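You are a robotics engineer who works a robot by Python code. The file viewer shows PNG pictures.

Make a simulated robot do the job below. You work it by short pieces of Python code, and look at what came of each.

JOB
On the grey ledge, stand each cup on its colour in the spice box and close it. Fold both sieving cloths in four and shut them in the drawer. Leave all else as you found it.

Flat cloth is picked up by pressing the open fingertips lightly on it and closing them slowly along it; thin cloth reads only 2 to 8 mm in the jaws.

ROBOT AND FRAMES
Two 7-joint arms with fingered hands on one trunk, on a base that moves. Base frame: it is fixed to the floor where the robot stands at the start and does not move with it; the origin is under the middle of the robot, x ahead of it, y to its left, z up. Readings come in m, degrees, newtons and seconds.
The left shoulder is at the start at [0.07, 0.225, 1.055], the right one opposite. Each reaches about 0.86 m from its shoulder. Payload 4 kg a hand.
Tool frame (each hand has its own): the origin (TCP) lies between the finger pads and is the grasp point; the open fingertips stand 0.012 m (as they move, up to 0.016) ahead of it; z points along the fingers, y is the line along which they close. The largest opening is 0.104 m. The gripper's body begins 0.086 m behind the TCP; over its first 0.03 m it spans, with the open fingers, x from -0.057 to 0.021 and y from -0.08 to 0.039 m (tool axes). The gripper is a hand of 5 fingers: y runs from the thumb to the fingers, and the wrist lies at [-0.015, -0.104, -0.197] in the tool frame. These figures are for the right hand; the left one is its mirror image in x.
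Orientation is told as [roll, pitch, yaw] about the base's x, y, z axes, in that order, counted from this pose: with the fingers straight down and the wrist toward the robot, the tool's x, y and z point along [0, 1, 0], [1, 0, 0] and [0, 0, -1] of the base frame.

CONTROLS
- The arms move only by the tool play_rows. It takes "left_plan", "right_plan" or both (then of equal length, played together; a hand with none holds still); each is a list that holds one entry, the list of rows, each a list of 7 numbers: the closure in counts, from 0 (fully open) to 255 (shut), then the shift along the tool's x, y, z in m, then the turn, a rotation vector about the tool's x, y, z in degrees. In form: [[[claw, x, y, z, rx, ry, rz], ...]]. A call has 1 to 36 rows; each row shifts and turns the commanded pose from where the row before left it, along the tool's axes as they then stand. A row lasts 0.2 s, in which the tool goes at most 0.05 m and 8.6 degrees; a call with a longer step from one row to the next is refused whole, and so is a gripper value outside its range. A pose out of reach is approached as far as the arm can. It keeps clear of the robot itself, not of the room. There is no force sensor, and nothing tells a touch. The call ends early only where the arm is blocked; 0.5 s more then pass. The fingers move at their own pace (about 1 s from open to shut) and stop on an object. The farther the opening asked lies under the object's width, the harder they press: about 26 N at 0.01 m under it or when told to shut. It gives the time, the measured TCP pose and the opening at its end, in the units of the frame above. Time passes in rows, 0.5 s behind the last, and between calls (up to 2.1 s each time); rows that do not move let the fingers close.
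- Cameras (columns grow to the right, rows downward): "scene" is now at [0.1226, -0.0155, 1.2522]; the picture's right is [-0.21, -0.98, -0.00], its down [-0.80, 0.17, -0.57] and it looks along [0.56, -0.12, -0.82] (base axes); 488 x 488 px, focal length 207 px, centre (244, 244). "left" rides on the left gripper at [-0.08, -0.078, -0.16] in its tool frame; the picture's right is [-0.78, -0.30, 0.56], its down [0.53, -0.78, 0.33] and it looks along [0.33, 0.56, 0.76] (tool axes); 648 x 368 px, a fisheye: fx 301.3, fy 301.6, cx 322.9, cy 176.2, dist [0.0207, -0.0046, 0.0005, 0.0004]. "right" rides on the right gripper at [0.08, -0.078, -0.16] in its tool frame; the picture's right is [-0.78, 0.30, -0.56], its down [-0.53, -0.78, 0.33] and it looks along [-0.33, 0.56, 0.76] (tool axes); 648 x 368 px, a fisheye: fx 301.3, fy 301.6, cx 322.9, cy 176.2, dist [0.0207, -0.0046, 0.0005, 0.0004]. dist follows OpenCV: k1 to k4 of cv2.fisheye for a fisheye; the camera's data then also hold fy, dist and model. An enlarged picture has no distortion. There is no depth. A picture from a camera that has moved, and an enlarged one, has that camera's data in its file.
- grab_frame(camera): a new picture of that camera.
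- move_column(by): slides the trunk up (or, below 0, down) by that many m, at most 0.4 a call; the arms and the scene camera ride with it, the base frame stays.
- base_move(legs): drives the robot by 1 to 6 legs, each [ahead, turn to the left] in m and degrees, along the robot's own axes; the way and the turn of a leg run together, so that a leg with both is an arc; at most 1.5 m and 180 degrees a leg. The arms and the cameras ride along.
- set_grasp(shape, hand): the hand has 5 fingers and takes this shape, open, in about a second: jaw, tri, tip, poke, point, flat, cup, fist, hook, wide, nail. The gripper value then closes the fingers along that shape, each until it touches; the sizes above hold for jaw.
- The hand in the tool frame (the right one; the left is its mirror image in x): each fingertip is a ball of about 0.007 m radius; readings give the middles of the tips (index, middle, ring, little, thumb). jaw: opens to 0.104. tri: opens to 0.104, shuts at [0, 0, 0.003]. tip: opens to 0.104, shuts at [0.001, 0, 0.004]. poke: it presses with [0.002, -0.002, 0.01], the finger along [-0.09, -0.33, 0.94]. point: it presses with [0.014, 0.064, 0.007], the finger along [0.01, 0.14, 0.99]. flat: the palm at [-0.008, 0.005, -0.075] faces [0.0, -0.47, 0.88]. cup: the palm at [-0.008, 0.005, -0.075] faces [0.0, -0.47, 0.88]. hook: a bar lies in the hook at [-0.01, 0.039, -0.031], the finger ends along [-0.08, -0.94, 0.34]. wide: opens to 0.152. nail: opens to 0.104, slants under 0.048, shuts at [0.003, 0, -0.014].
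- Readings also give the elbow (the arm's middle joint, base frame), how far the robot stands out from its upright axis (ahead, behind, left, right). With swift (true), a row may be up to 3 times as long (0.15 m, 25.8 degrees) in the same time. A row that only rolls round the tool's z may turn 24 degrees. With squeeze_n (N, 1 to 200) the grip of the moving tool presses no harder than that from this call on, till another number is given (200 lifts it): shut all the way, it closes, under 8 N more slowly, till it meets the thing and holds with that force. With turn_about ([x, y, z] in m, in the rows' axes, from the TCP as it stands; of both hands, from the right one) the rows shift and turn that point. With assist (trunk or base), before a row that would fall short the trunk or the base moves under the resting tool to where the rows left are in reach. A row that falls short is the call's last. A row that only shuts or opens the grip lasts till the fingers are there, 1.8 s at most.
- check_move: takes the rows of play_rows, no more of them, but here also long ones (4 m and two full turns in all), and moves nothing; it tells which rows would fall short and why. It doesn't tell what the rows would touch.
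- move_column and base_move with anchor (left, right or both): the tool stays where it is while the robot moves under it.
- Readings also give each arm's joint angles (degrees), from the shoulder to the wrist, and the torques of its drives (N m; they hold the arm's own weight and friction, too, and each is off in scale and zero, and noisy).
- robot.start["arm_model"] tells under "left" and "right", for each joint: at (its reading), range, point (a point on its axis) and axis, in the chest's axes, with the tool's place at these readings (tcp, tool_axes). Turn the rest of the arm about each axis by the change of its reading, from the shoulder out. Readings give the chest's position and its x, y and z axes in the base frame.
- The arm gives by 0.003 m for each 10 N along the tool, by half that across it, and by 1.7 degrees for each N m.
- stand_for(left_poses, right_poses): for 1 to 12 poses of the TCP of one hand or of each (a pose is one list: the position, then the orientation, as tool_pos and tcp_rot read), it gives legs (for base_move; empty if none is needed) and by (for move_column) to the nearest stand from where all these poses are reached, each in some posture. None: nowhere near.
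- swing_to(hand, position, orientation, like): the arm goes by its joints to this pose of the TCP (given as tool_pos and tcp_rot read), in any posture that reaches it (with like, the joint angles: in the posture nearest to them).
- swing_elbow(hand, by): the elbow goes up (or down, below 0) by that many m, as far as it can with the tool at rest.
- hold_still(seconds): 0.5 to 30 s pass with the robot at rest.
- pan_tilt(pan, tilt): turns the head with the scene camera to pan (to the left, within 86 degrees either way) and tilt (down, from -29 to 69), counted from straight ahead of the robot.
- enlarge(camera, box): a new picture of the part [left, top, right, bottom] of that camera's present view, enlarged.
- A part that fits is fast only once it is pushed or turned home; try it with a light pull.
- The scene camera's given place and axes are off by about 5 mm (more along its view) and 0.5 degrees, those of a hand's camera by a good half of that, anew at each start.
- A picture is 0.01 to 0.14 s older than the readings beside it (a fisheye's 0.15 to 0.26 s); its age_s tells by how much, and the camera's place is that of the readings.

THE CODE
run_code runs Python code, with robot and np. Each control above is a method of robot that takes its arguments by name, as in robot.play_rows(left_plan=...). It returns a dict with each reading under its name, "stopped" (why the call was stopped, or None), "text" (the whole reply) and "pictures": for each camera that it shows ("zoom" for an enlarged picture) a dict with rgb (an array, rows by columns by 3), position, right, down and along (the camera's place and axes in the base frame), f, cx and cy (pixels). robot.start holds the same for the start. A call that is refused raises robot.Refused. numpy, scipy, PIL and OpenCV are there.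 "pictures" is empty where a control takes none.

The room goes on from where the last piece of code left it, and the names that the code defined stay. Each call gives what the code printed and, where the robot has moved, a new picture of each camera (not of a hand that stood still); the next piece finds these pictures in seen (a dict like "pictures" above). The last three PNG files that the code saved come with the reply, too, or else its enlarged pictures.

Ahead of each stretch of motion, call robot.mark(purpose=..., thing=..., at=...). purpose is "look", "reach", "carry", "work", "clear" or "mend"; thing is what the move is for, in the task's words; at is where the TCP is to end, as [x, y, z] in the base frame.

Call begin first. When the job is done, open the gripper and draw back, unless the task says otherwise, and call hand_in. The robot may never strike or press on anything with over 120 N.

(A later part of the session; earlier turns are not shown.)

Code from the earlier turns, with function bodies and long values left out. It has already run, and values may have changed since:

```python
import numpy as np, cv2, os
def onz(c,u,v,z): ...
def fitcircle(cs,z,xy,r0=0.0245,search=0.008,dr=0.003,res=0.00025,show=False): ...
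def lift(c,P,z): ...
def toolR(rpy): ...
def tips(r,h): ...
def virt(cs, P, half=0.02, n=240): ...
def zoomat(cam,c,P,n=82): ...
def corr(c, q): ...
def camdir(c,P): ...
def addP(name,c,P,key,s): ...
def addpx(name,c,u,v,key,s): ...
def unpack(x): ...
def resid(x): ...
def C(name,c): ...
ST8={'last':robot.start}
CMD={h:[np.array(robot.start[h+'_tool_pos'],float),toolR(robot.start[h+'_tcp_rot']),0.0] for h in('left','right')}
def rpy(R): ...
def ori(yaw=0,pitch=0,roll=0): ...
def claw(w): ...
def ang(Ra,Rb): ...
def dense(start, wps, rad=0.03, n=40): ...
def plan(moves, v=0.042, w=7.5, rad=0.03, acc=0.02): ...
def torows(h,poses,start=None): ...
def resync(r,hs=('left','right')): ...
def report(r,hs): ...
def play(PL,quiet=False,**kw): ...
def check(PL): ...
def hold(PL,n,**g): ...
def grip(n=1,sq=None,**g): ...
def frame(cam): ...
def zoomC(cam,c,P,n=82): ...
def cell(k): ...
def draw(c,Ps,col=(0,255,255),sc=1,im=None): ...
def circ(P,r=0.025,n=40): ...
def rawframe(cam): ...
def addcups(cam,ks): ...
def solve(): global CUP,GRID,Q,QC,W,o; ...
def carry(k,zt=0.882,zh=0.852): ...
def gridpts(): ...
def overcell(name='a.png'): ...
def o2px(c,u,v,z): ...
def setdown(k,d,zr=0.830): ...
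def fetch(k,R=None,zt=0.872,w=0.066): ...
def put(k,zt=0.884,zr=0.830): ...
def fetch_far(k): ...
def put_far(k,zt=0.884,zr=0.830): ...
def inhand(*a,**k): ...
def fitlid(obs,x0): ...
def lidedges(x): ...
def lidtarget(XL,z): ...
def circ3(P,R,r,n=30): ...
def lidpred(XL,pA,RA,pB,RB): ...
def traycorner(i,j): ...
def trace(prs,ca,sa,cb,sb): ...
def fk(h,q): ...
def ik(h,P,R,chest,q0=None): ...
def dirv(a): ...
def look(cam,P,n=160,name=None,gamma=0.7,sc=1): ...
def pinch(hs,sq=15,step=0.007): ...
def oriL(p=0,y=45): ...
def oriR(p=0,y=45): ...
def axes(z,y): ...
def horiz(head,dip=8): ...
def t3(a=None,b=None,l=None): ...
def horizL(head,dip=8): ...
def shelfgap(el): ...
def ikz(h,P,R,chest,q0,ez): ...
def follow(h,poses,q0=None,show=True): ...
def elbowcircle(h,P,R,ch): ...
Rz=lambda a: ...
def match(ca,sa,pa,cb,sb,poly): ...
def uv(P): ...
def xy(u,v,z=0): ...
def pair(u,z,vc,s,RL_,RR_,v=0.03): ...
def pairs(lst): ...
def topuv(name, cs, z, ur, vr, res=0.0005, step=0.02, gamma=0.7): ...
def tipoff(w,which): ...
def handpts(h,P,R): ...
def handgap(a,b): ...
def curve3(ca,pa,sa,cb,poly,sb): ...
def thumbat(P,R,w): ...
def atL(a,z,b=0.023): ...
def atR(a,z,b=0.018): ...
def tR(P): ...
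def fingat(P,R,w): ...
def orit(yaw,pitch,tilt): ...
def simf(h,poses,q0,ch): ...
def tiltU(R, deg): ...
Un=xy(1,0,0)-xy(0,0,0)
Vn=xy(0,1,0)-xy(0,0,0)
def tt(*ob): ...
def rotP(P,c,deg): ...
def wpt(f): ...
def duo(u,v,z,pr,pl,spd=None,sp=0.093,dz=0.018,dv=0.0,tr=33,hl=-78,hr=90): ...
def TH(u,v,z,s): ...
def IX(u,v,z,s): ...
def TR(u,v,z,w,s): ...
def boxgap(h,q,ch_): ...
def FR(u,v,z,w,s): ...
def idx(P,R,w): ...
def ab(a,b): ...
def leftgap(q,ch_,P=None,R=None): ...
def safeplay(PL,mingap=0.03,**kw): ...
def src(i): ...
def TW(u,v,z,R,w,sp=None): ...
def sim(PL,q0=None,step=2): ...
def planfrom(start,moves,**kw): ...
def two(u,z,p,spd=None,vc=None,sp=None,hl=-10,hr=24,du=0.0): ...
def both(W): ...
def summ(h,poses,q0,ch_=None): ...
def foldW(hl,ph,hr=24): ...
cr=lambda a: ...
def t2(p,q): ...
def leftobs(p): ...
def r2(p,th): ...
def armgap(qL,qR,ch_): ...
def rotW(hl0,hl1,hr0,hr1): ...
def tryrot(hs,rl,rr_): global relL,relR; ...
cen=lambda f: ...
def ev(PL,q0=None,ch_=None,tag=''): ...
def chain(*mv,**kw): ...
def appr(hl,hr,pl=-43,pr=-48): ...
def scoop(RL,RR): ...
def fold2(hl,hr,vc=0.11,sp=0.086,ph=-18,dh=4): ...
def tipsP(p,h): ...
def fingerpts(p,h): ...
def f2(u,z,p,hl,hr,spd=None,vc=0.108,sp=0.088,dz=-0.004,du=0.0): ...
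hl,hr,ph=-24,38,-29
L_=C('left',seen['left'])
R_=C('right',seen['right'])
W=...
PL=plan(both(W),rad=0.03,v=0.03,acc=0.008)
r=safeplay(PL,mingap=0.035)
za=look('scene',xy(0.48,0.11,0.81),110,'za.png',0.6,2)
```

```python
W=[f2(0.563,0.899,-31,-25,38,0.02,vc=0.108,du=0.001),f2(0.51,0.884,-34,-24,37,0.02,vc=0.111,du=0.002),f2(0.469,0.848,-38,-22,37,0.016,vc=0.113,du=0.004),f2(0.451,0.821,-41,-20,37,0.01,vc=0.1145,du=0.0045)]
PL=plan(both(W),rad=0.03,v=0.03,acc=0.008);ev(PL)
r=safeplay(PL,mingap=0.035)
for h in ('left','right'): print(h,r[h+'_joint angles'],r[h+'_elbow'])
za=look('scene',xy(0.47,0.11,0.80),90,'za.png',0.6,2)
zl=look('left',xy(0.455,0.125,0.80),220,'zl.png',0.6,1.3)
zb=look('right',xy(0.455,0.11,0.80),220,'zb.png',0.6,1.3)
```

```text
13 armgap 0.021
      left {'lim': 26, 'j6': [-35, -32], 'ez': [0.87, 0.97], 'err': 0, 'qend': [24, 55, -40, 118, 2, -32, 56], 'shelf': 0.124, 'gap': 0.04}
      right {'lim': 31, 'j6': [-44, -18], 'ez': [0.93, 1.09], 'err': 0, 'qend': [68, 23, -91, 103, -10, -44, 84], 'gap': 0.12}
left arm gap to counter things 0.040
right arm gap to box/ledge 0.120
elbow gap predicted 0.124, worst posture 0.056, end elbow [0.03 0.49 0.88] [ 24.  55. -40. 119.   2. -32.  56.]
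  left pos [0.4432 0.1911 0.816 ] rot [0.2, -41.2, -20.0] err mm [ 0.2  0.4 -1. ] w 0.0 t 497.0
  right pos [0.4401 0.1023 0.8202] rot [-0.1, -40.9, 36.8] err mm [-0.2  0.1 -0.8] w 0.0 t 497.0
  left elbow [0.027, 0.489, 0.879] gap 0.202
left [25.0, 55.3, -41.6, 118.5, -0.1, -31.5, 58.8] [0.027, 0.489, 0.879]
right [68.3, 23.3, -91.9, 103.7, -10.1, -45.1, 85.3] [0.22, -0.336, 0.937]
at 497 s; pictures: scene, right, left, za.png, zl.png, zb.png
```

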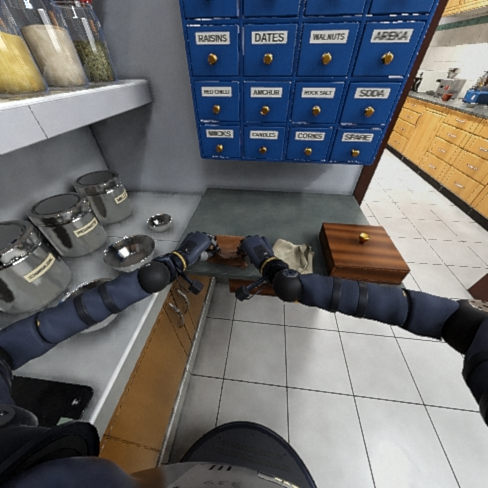

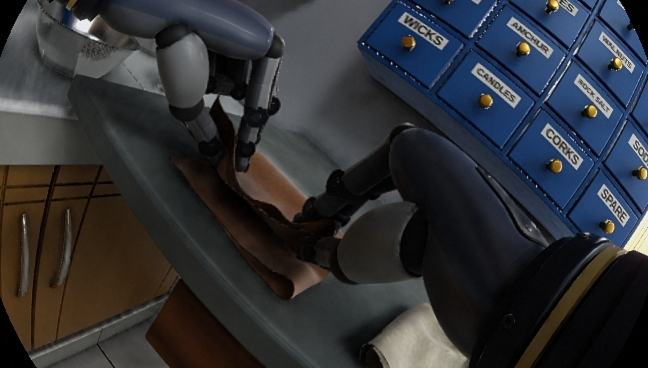

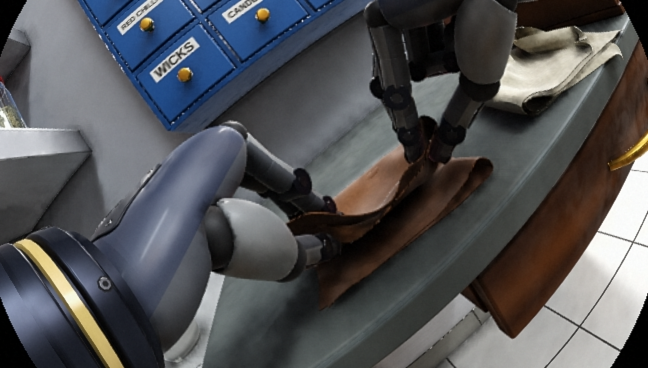

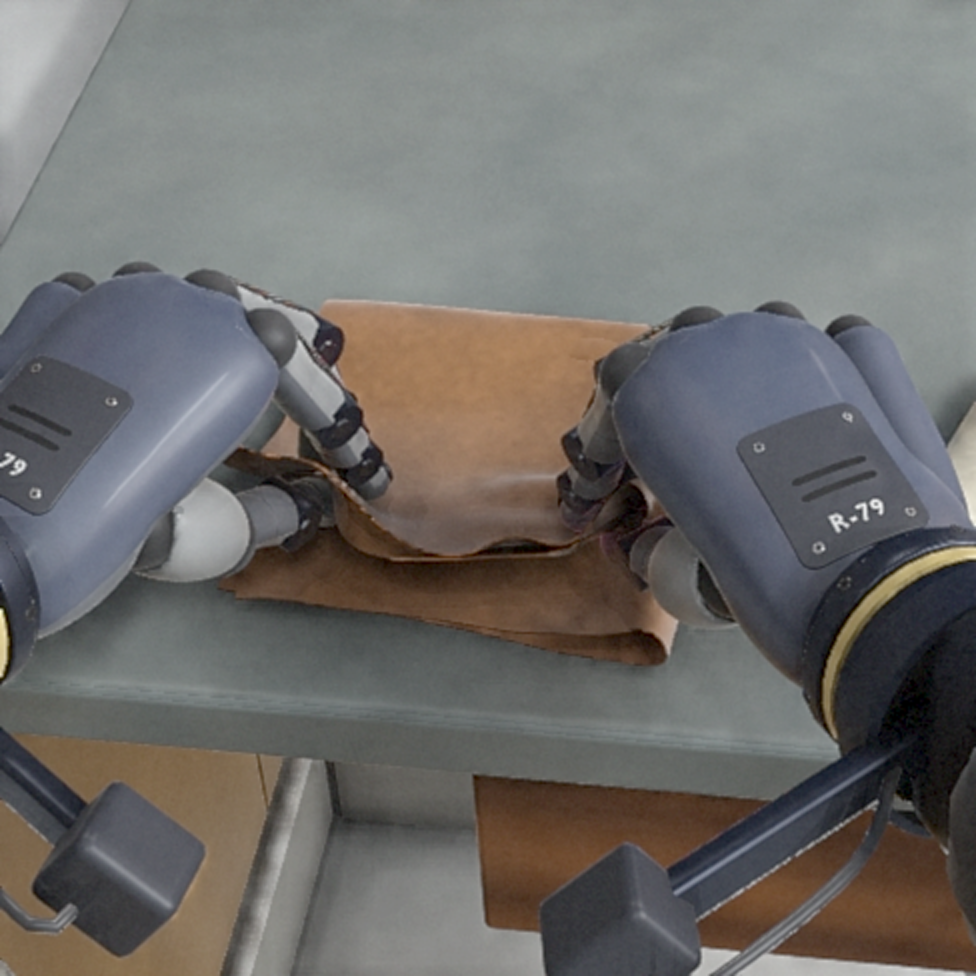

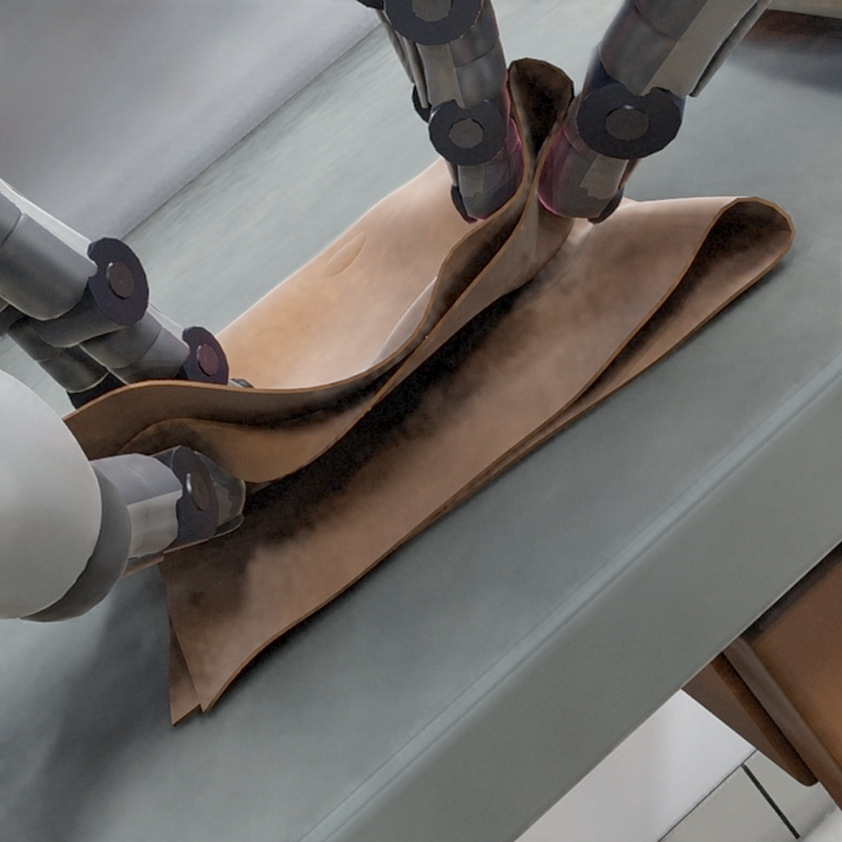

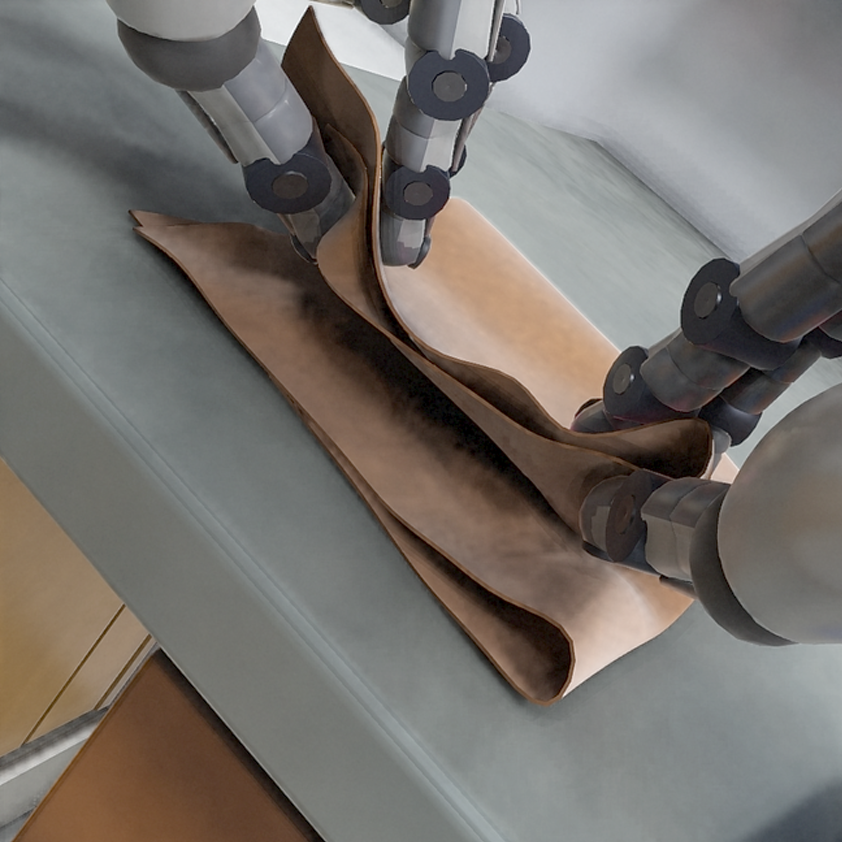

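```python
print('top-left corner');tt((zb,(310,5),1.3),(za,(228,452),2))
print('crease corner');tt((zl,(528,60),1.3),(zb,(705,424),1.3))
print('top hem');curve3(za,[(350,500),(400,540),(450,556),(520,540)],2,zb,[(378,150),(377,240),(390,310),(425,350),(505,375),(560,425),(610,432)],1.3)
print('lower hem');curve3(za,[(400,560),(470,559),(550,556)],2,zb,[(320,262),(345,305),(420,362),(500,415),(570,445),(640,465)],1.3)
print('bottom');tt((zl,(173,725),1.3),(zb,(130,211),1.3));tt((zl,(203,712),1.3),(zb,(133,229),1.3));tt((zl,(790,240),1.3),(zb,(555,700),1.3))
print([np.round(uv(onz(za,p[0]/2,p[1]/2,0.803)),4).tolist() for p in [(330,301),(480,311),(640,324)]])
```

```text
top-left corner
[0.4272 0.1766] 0.8494 [0.0001, 0.0001]
crease corner
[0.4342 0.0671] 0.8375 [0.002, 0.002]
top hem
(350, 500) [0.4289 0.1443] 0.8328 0.0
(400, 540) [0.4271 0.1306] 0.8202 0.0
(450, 556) [0.4271 0.1165] 0.8155 0.0
(520, 540) [0.4292 0.0965] 0.8221 0.0
lower hem
(400, 560) [0.4296 0.1319] 0.8094 0.0
(470, 559) [0.4294 0.1112] 0.8126 0.0
(550, 556) [0.4256 0.0874] 0.8204 0.0
bottom
[0.4318 0.1896] 0.7865 [0.0013, 0.0013]
[0.4281 0.1835] 0.7866 [0.0011, 0.0011]
[0.4188 0.0545] 0.7876 [0.0023, 0.0023]
[[0.55, 0.1796], [0.5506, 0.1295], [0.55, 0.0764]]
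at 497 s; pictures: none, as the robot has not moved
```

```python
Pl=CMD['left'][0].copy();Pr=CMD['right'][0].copy();Rl=CMD['left'][1];Rr=CMD['right'][1]
robot.mark(purpose='clear',thing='brown sieving cloth',at=list(map(float,Pr-0.05*dirv(37)+[0,0,0.02])))
Pl=Pl+0.004*Un+0.002*Vn;Pr=Pr-0.002*Vn+[0,0,0.001]
PL={'left':[(Pl,Rl,255),(Pl,Rl,claw(0.01)),(Pl,Rl,claw(0.02)),(Pl,Rl,claw(0.022))],'right':[(Pr,Rr,255),(Pr,Rr,claw(0.01)),(Pr,Rr,claw(0.02)),(Pr,Rr,claw(0.02))]}
P2=planfrom({h:PL[h][-1] for h in PL},{'left':[(Pl-0.045*dirv(-22)+[0,0,0.003],ori(-20,-40),None,0.012),(Pl-0.06*dirv(-22)+[0,0,0.028],ori(-22,-33),None,0.02)],'right':[(Pr-0.045*dirv(28)+[0,0,0.002],ori(37,-40),None,0.012),(Pr-0.065*dirv(30)+[0,0,0.012],ori(37,-40),None,0.02)]},rad=0.008)
for h in PL: PL[h]+=P2[h]
r=safeplay(PL,mingap=0.04)
for h in ('left','right'): print(h,r[h+'_joint angles'],r[h+'_elbow'])
za=look('scene',xy(0.47,0.03,0.80),130,'za.png',0.6,2)
zl=look('left',xy(0.47,0.11,0.79),240,'zl.png',0.6,1.3)
zb=look('right',xy(0.46,0.11,0.79),240,'zb.png',0.6,1.3)
```

```text
left arm gap to counter things 0.037
right arm gap to box/ledge 0.121
elbow gap predicted 0.130, worst posture 0.067, end elbow [0.   0.53 0.95] [ 29.  70. -43. 129.  18. -36.  55.]
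  left pos [0.3912 0.2164 0.8446] rot [0.0, -33.0, -21.9] err mm [-0.   1.  -0.4] w 0.0218 t 500.5
  right pos [0.3839 0.0677 0.8319] rot [-0.3, -40.0, 36.9] err mm [-0.3 -0.  -2.1] w 0.0191 t 500.5
  left elbow [0.005, 0.531, 0.953] gap 0.127
left [30.8, 70.2, -44.7, 128.9, 17.7, -35.5, 56.3] [0.005, 0.531, 0.953]
right [67.8, 30.9, -92.9, 118.5, -9.7, -52.5, 83.9] [0.203, -0.377, 0.942]
at 500 s; pictures: scene, right, left, za.png, zl.png, zb.png
```

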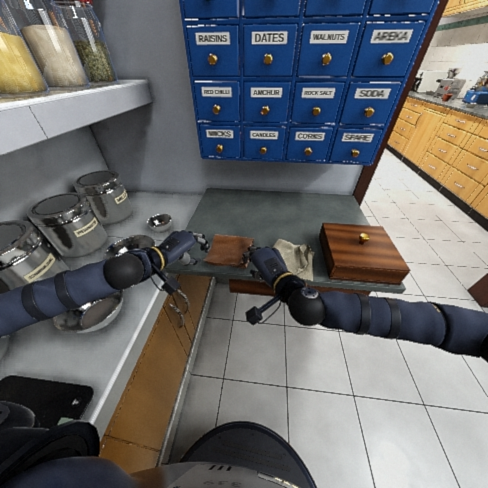

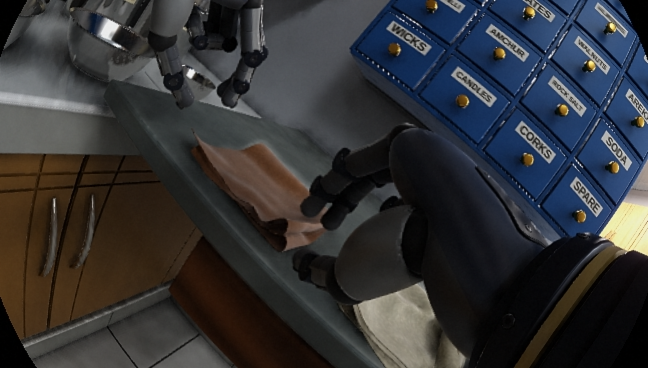

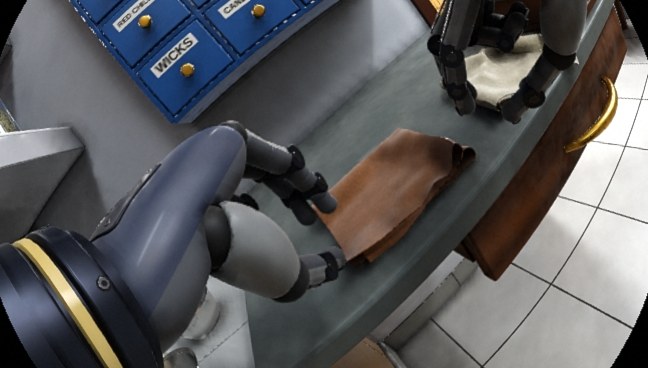

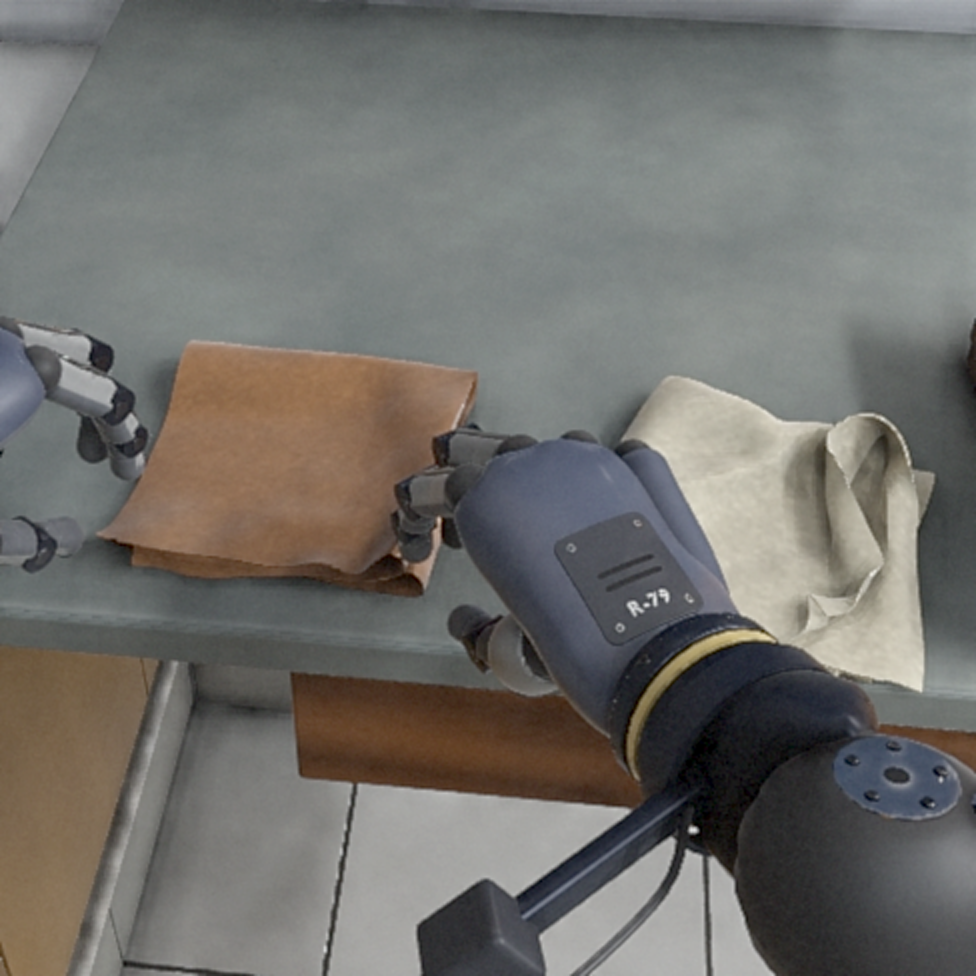

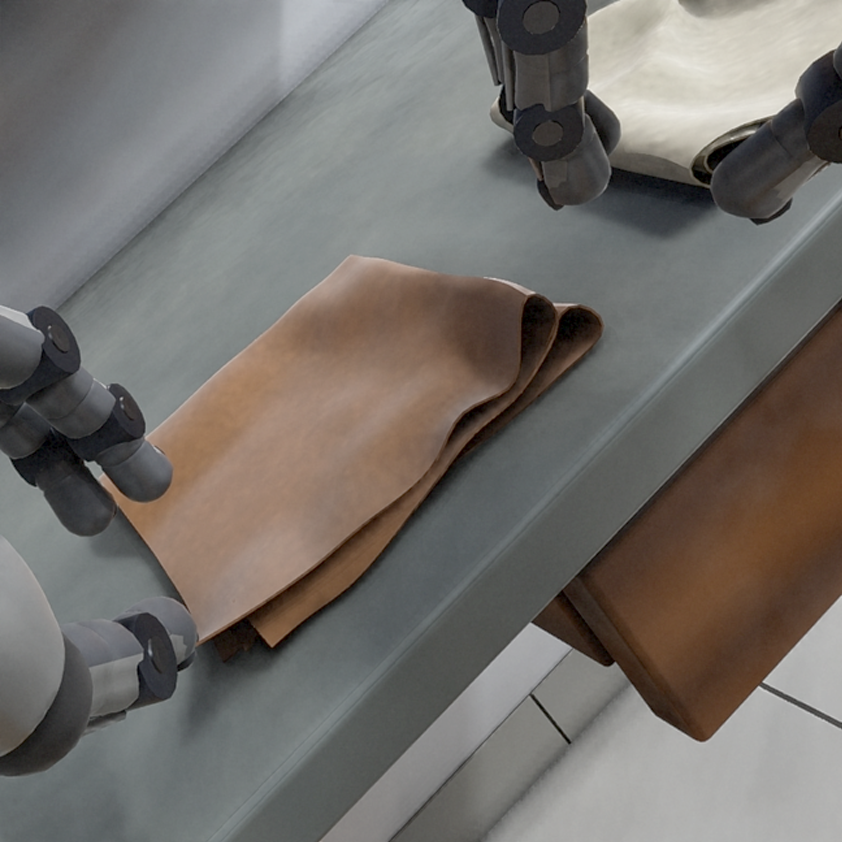

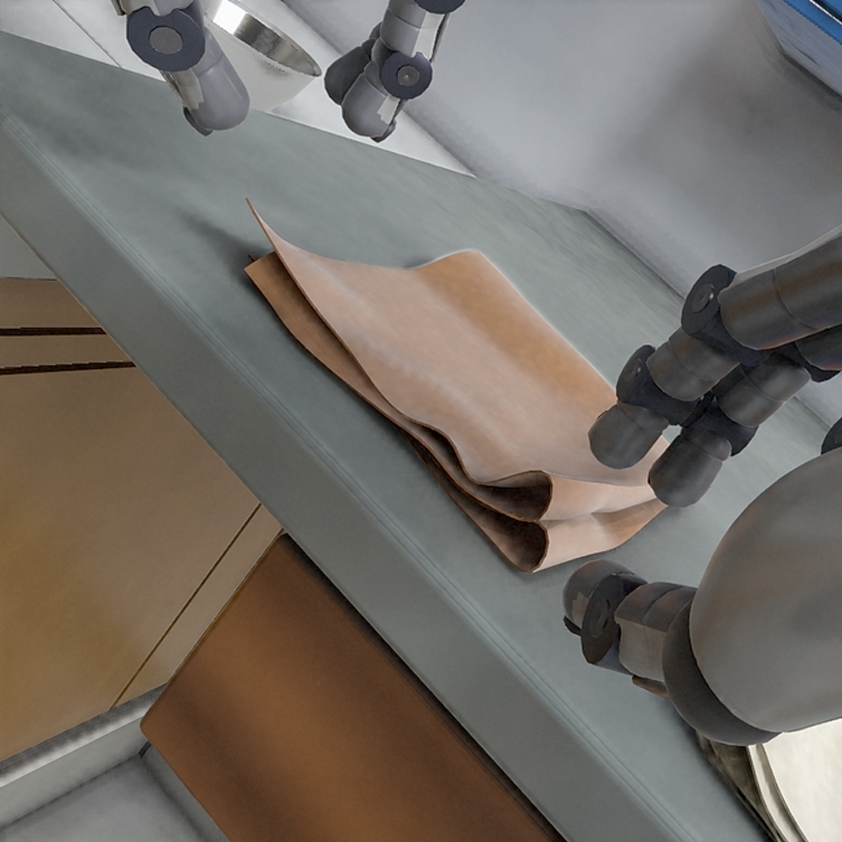

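```python
za=look('scene',xy(0.46,-0.11,0.80),50,'za.png',0.7,2)
zl=look('left',xy(0.46,-0.10,0.80),80,'zl.png',0.7,1.4)
print([ (k,np.shape(v['rgb'])) for k,v in CAMS.items()] if 'CAMS' in globals() else '')
```

```text
at 500 s; pictures: za.png, zl.png
```

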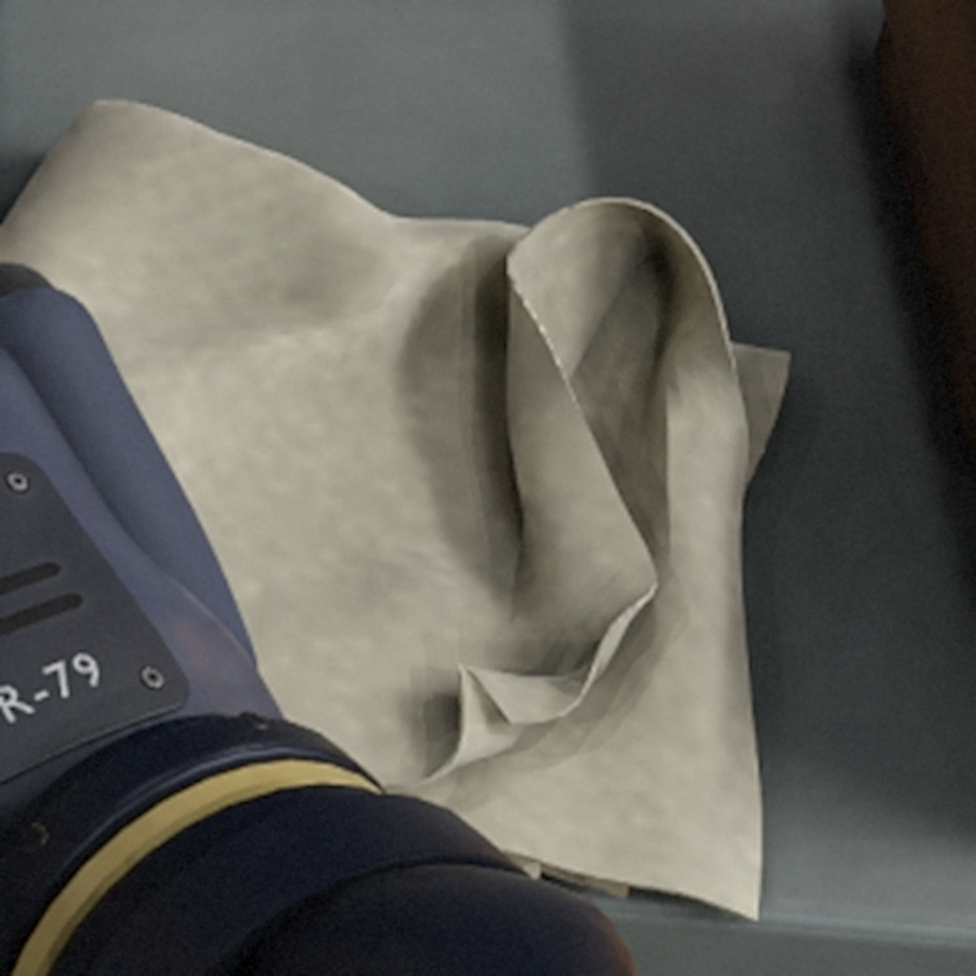

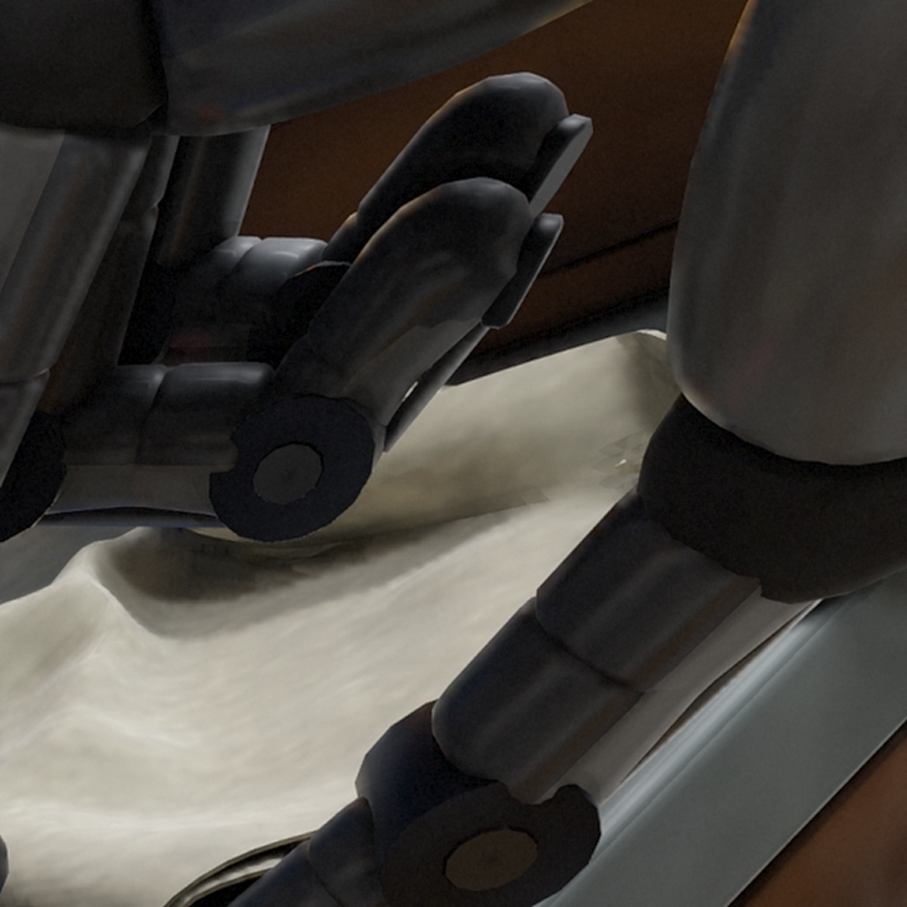

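```python
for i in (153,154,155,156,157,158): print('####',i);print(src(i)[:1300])
for p,z_ in (((510,258),0.825),((610,198),0.825),((735,360),0.81),((655,585),0.81),((580,705),0.80),((463,665),0.81),((757,919),0.79),((790,353),0.787),((100,100),0.80),((627,896),0.787),((540,878),0.787)):
    print(p,np.round(uv(onz(za,p[0]/2,p[1]/2,z_)),4))
```

```text
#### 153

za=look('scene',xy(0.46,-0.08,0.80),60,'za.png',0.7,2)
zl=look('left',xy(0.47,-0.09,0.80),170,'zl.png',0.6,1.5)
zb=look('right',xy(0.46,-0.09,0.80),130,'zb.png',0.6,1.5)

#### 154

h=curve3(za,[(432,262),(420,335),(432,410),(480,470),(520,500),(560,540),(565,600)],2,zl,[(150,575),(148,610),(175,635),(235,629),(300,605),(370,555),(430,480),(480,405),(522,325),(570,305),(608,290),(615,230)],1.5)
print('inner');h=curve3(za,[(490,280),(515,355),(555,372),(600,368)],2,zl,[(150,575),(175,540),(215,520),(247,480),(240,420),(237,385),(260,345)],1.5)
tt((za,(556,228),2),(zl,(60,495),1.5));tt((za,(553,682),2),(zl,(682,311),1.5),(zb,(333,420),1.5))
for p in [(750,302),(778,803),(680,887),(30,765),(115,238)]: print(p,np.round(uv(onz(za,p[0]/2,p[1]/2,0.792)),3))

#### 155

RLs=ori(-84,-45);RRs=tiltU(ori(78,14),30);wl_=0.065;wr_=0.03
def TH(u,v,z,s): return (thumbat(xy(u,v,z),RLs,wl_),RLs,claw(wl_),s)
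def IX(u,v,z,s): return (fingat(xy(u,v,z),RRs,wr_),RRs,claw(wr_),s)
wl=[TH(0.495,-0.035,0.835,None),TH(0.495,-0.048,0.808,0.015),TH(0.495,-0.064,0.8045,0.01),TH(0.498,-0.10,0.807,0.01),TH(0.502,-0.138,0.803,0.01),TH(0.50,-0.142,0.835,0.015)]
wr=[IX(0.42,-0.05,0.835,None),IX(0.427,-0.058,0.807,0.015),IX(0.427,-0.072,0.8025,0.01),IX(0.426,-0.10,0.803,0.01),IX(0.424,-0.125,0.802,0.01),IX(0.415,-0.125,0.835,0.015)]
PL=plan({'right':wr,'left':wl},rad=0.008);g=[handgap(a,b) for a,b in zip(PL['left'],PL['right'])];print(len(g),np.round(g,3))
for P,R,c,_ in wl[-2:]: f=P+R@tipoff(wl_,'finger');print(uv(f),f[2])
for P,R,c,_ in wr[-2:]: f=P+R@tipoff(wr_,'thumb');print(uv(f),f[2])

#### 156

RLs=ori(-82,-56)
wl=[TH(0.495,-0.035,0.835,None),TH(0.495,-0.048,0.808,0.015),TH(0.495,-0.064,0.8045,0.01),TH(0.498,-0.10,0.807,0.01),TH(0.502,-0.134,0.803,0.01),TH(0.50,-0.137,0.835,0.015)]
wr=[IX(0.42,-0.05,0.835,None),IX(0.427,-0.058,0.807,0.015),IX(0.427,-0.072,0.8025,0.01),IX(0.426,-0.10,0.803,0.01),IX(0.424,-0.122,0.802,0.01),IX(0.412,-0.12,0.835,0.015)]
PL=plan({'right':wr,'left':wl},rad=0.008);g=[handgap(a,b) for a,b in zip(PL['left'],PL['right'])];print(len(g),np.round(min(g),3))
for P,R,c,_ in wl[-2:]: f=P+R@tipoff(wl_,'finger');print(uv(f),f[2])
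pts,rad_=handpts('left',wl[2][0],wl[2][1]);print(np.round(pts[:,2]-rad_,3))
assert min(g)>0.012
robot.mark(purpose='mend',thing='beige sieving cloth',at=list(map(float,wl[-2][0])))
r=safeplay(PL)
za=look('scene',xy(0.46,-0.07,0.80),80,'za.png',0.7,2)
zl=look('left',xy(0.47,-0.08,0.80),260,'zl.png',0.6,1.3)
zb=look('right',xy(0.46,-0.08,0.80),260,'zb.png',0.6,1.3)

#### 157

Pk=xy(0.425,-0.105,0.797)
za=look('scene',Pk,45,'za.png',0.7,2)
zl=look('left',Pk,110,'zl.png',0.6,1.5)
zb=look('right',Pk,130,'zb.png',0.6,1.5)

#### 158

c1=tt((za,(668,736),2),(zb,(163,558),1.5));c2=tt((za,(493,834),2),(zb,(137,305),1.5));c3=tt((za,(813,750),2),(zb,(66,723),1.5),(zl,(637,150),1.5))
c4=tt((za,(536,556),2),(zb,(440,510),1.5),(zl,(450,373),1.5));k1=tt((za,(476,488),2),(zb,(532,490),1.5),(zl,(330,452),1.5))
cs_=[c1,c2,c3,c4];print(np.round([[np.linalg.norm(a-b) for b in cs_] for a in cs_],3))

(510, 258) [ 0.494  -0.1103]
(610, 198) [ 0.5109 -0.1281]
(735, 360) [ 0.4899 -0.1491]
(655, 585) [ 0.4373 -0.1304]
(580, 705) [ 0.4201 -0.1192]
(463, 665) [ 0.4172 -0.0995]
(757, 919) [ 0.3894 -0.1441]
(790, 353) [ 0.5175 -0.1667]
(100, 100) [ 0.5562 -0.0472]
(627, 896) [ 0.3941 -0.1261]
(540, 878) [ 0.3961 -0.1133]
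at 500 s; pictures: none, as the robot has not moved
```

```python
r=ST8['last'];ch=np.array(r['chest position'])
HB=np.array([0.3715,-0.0786,0.7175]);print('bar',uv(HB))
for hd,pt in ((14,-48),(24,-48),(30,-45),(24,-38)):
  for dx in (0,0.05):
    R_=ori(hd,pt);P0=HB+[dx,0,0]
    poses=[(P0-0.04*Un+[0,0,0.04],R_,200),(P0,R_,200)]+[(P0-d*Un,R_,255) for d in (0.05,0.1,0.15,0.18,0.2,0.22)]
    t=robot.check_move(right_plan=[torows('right',poses)])['text'];d,Q,E=summ('right',poses,r['right_joint angles'])
    print(hd,pt,dx,t.split('\n')[0][:260],'|',d['lim'],d['qend'],np.round(E[-1],2))
```

```text
bar [ 0.3649 -0.105 ]
14 -48 0 every row is in reach | 10 [26, 47, -115, 134, -78, -91, 98] [ 0.03 -0.45  0.84]
14 -48 0.05 every row is in reach | 12 [31, 48, -110, 132, -70, -86, 101] [ 0.04 -0.46  0.85]
24 -48 0 every row is in reach | 9 [27, 55, -114, 135, -81, -77, 104] [ 0.02 -0.49  0.87]
24 -48 0.05 every row is in reach | 11 [31, 56, -107, 133, -73, -70, 106] [ 0.03 -0.49  0.88]
30 -45 0 every row is in reach | 7 [28, 61, -111, 137, -79, -66, 105] [ 0.01 -0.5   0.89]
30 -45 0.05 every row is in reach | 10 [34, 60, -107, 134, -71, -61, 107] [ 0.03 -0.5   0.9 ]
24 -38 0 every row is in reach | 3 [29, 57, -111, 141, -66, -74, 96] [ 0.02 -0.49  0.88]
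24 -38 0.05 every row is in reach | 5 [38, 56, -110, 139, -56, -70, 98] [ 0.05 -0.49  0.89]
at 500 s; pictures: scene
```

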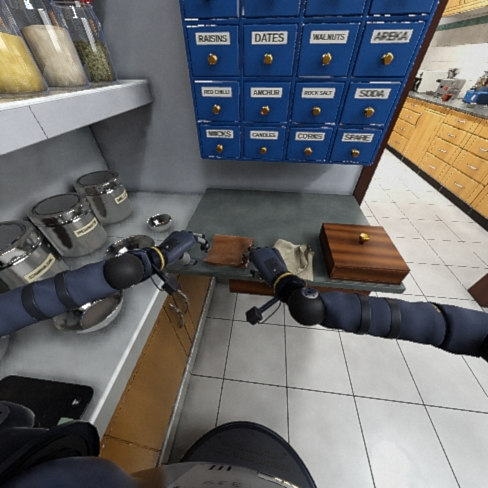

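```python
cB=np.array([0.473,-0.089]);relP=np.array([0.002,0.027]);wP=0.03;zP4=0.7978
def presspose(f,h0=3):
    c=cB+f*np.array([0.002,0.012]);p=c+r2(relP,-77*f);return (xy(p[0],p[1],zP4),ori(h0-77*f,-2),claw(wP))
RW=ori(26,-44)
for h0 in (3,-5):
    p0=presspose(0,h0)
    mA={'left':[(xy(0.45,0.14,0.862),ori(-20,-16),claw(0.026),None),(xy(0.474,-0.045,0.84),p0[1],p0[2],None),(p0[0]+[0,0,0.016],p0[1],p0[2],0.016),p0+(0.008,)],
        'right':[(xy(0.345,0.0,0.825),ori(33,-43),claw(0.02),None),(xy(0.32,-0.04,0.81),RW,claw(0.024),None),(xy(0.318,-0.045,0.808),RW,None,None),(xy(0.318,-0.045,0.808),RW,None,None)]}
    mB={'left':[presspose(f,h0) for f in (0.25,0.5,0.75,1)],'right':[mA['right'][-1]]*4}
    A=chain((mA,dict(rad=0.02)),(mB,dict(rad=0.01,w=5.5)));ev(A,tag=str(h0))
```

```text
3 28 armgap 0.049
      left {'lim': 16, 'j6': [-91, -41], 'ez': [0.93, 0.96], 'err': 0, 'qend': [71, 9, -63, 57, 83, -66, -37], 'shelf': 0.131, 'gap': 0.04}
      right {'lim': 10, 'j6': [-67, -53], 'ez': [0.9, 0.94], 'err': 0, 'qend': [55, 44, -95, 134, -31, -67, 89], 'gap': 0.17}
-5 28 armgap 0.046
      left {'lim': 16, 'j6': [-86, -41], 'ez': [0.93, 0.96], 'err': 0, 'qend': [72, 7, -62, 50, 88, -70, -48], 'shelf': 0.131, 'gap': 0.04}
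      right {'lim': 10, 'j6': [-67, -53], 'ez': [0.9, 0.94], 'err': 0, 'qend': [55, 44, -95, 134, -31, -67, 89], 'gap': 0.17}
at 500 s; pictures: none, as the robot has not moved
```

```python
h0=1;p0=presspose(0,h0)
mA={'left':[(xy(0.45,0.14,0.862),ori(-20,-16),claw(0.026),None),(xy(0.474,-0.045,0.84),p0[1],p0[2],None),(p0[0]+[0,0,0.016],p0[1],p0[2],0.016),p0+(0.008,)],
    'right':[(xy(0.345,0.0,0.825),ori(33,-43),claw(0.02),None),(xy(0.325,-0.04,0.812),RW,claw(0.024),None),(xy(0.323,-0.045,0.81),RW,None,None),(xy(0.323,-0.045,0.81),RW,None,None)]}
robot.mark(purpose='reach',thing='beige sieving cloth',at=list(map(float,p0[0])))
r=safeplay(plan(mA,rad=0.02))
print([(np.round(uv(t),3).tolist(),round(float(t[2]),4)) for t in tips(r,'left')[[0,1,4]]])
robot.mark(purpose='work',thing='beige sieving cloth',at=list(map(float,presspose(1,h0)[0])))
r=safeplay(plan({'left':[presspose(f,h0) for f in (0.25,0.5,0.75,1)]},rad=0.01,w=5.5))
print(r['left_joint angles'],[(np.round(uv(t),3).tolist(),round(float(t[2]),4)) for t in tips(r,'left')[[0,1,4]]])
za=look('scene',xy(0.46,-0.06,0.80),70,'za.png',0.7,2)
zl=look('left',xy(0.45,-0.06,0.79),300,'zl.png',0.7,1.3)
zb=look('right',xy(0.43,-0.05,0.80),200,'zb.png',0.7,1.4)
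```

```text
left arm gap to counter things 0.040
right arm gap to box/ledge 0.170
elbow gap predicted 0.131, worst posture 0.048, end elbow [0.24 0.26 0.94] [ 68.  10. -72.  84.  31. -86.  67.]
  left pos [ 0.4781 -0.0273  0.799 ] rot [0.1, -2.1, 0.8] err mm [-0.1  0.6  1.2] w 0.0304 t 503.3
  right pos [ 0.3239 -0.0218  0.8087] rot [-0.1, -44.0, 26.1] err mm [-1.5 -0.  -1.3] w 0.0231 t 503.3
  left elbow [0.231, 0.256, 0.92] gap 0.287
[([0.497, -0.072], 0.7962), ([0.497, -0.055], 0.7964), ([0.453, -0.06], 0.7947)]
left arm gap to counter things 0.107
elbow gap predicted 0.252, worst posture 0.190, end elbow [0.24 0.25 0.95] [ 69.   8. -58.  55.  81. -69. -40.]
  left pos [ 0.5059 -0.0361  0.7988] rot [-0.3, -2.0, -76.2] err mm [0.2 0.7 1. ] w 0.0314 t 507.0
  left elbow [0.243, 0.253, 0.951] gap 0.271
[70.2, 7.6, -58.9, 54.3, 81.9, -69.1, -40.4] [([0.497, -0.096], 0.796), ([0.515, -0.093], 0.796), ([0.497, -0.05], 0.7947)]
at 507 s; pictures: scene, right, left, za.png, zl.png, zb.png
```

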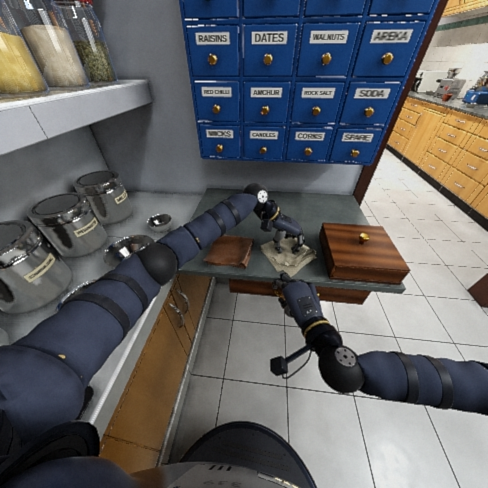

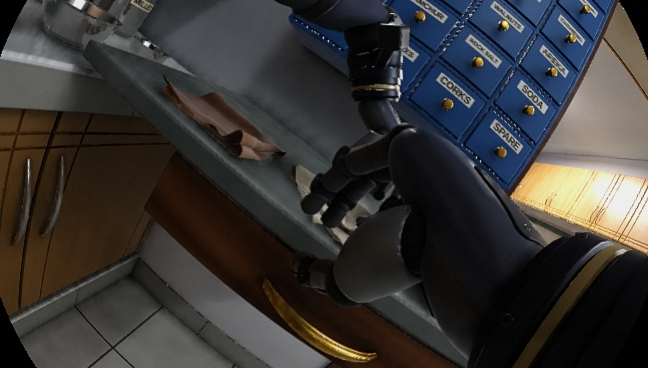

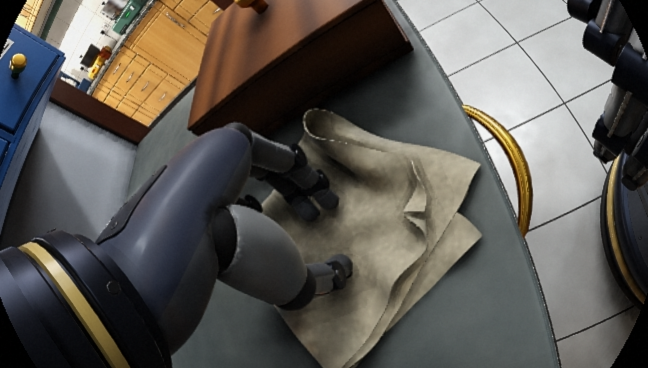

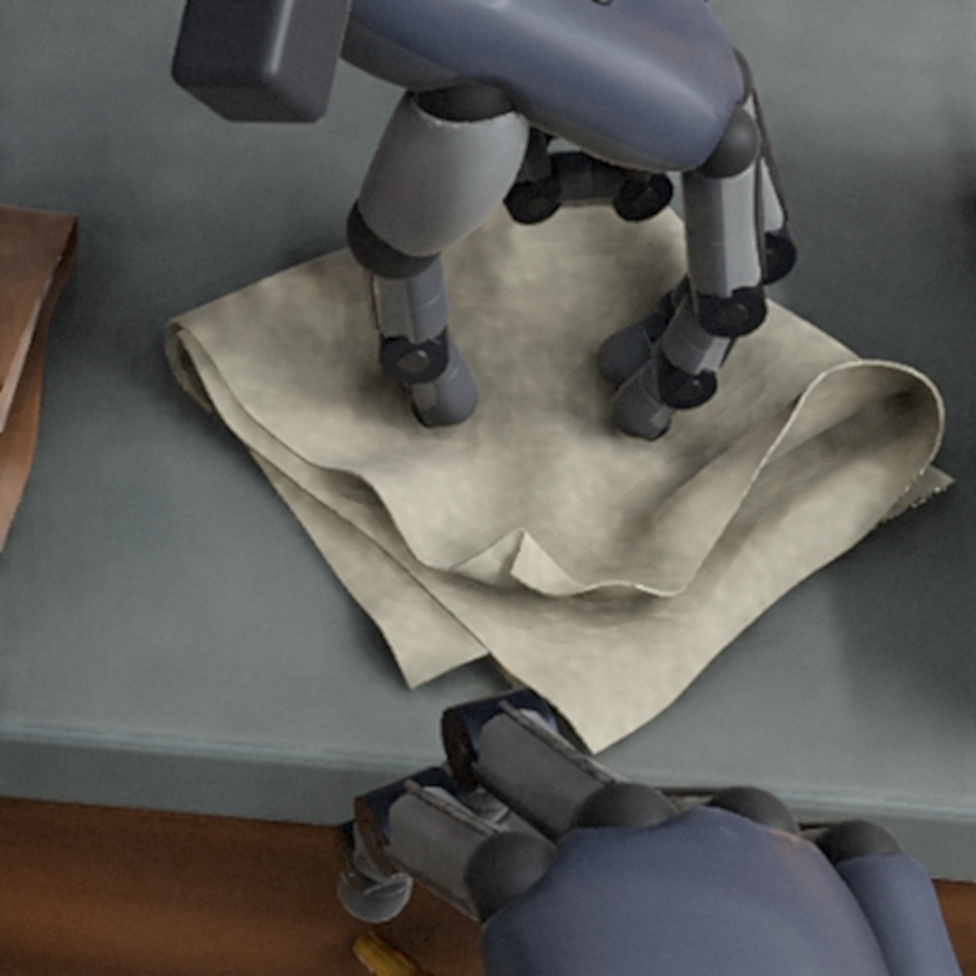

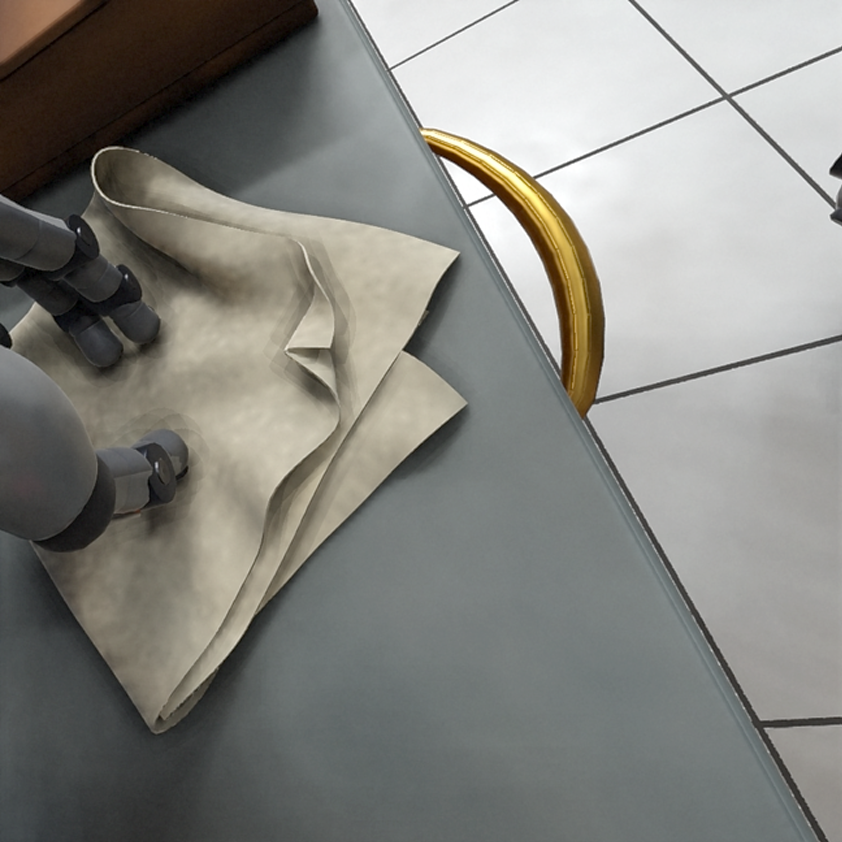

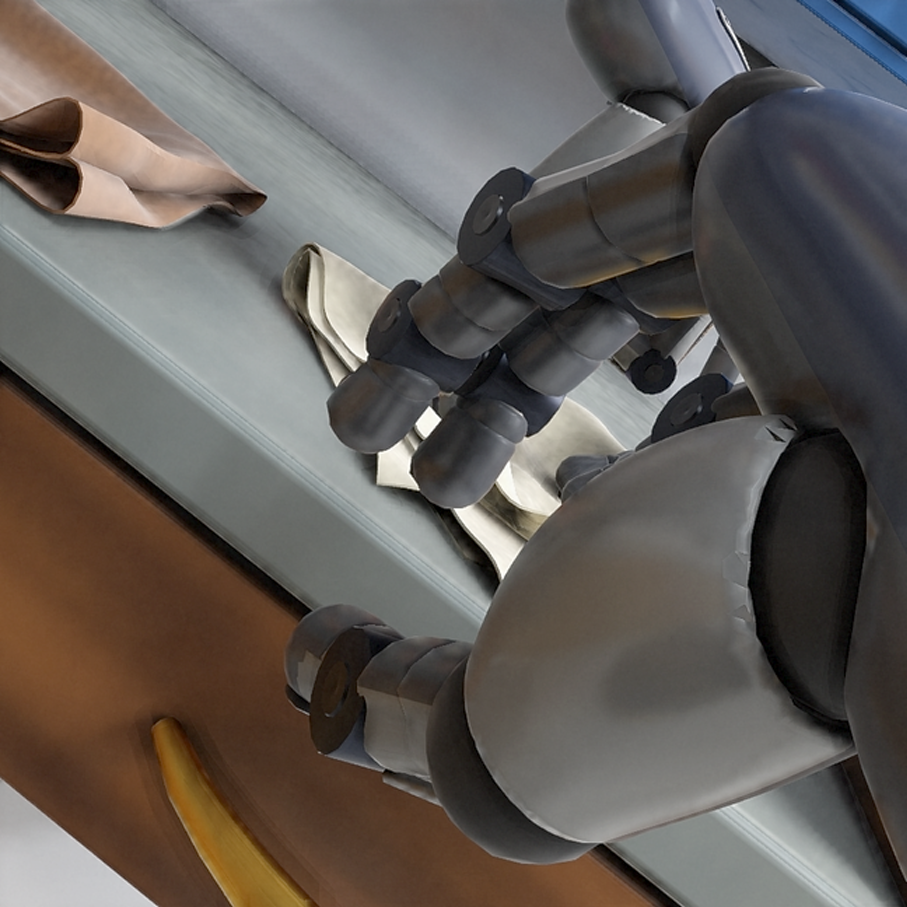

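```python
K=tt((za,(523,531),2),(zl,(286,350),1.3));K2=tt((za,(511,572),2),(zl,(333,347),1.3))
print('hem kink R');K3=tt((za,(675,595),2),(zl,(300,240),1.3))
print('c3');c3=tt((za,(595,753),2),(zl,(459,254),1.3));print('c2');c2=tt((za,(411,687),2),(zl,(467,404),1.3))
print('A');tt((za,(168,325),2),(zl,(158,733),1.3));print('funnel');tt((za,(900,365),2),(zl,(100,152),1.3))
z1=look('scene',K,30,'za.png',0.8,2)
z2=look('left',K,62,'zl.png',0.8,1.4)
```

```text
[ 0.4485 -0.065 ] 0.802 [0.0009, 0.0009]
[ 0.4363 -0.0618] 0.8012 [0.0012, 0.0012]
hem kink R
[ 0.4354 -0.098 ] 0.7988 [0.0012, 0.0012]
c3
[ 0.3986 -0.0802] 0.7871 [0.0013, 0.0013]
c2
[ 0.4125 -0.0412] 0.7877 [0.0011, 0.0011]
A
[0.5053 0.0175] 0.805 [0.0004, 0.0004]
funnel
[ 0.4845 -0.147 ] 0.8269 [0.0016, 0.0016]
at 507 s; pictures: za.png, zl.png
```

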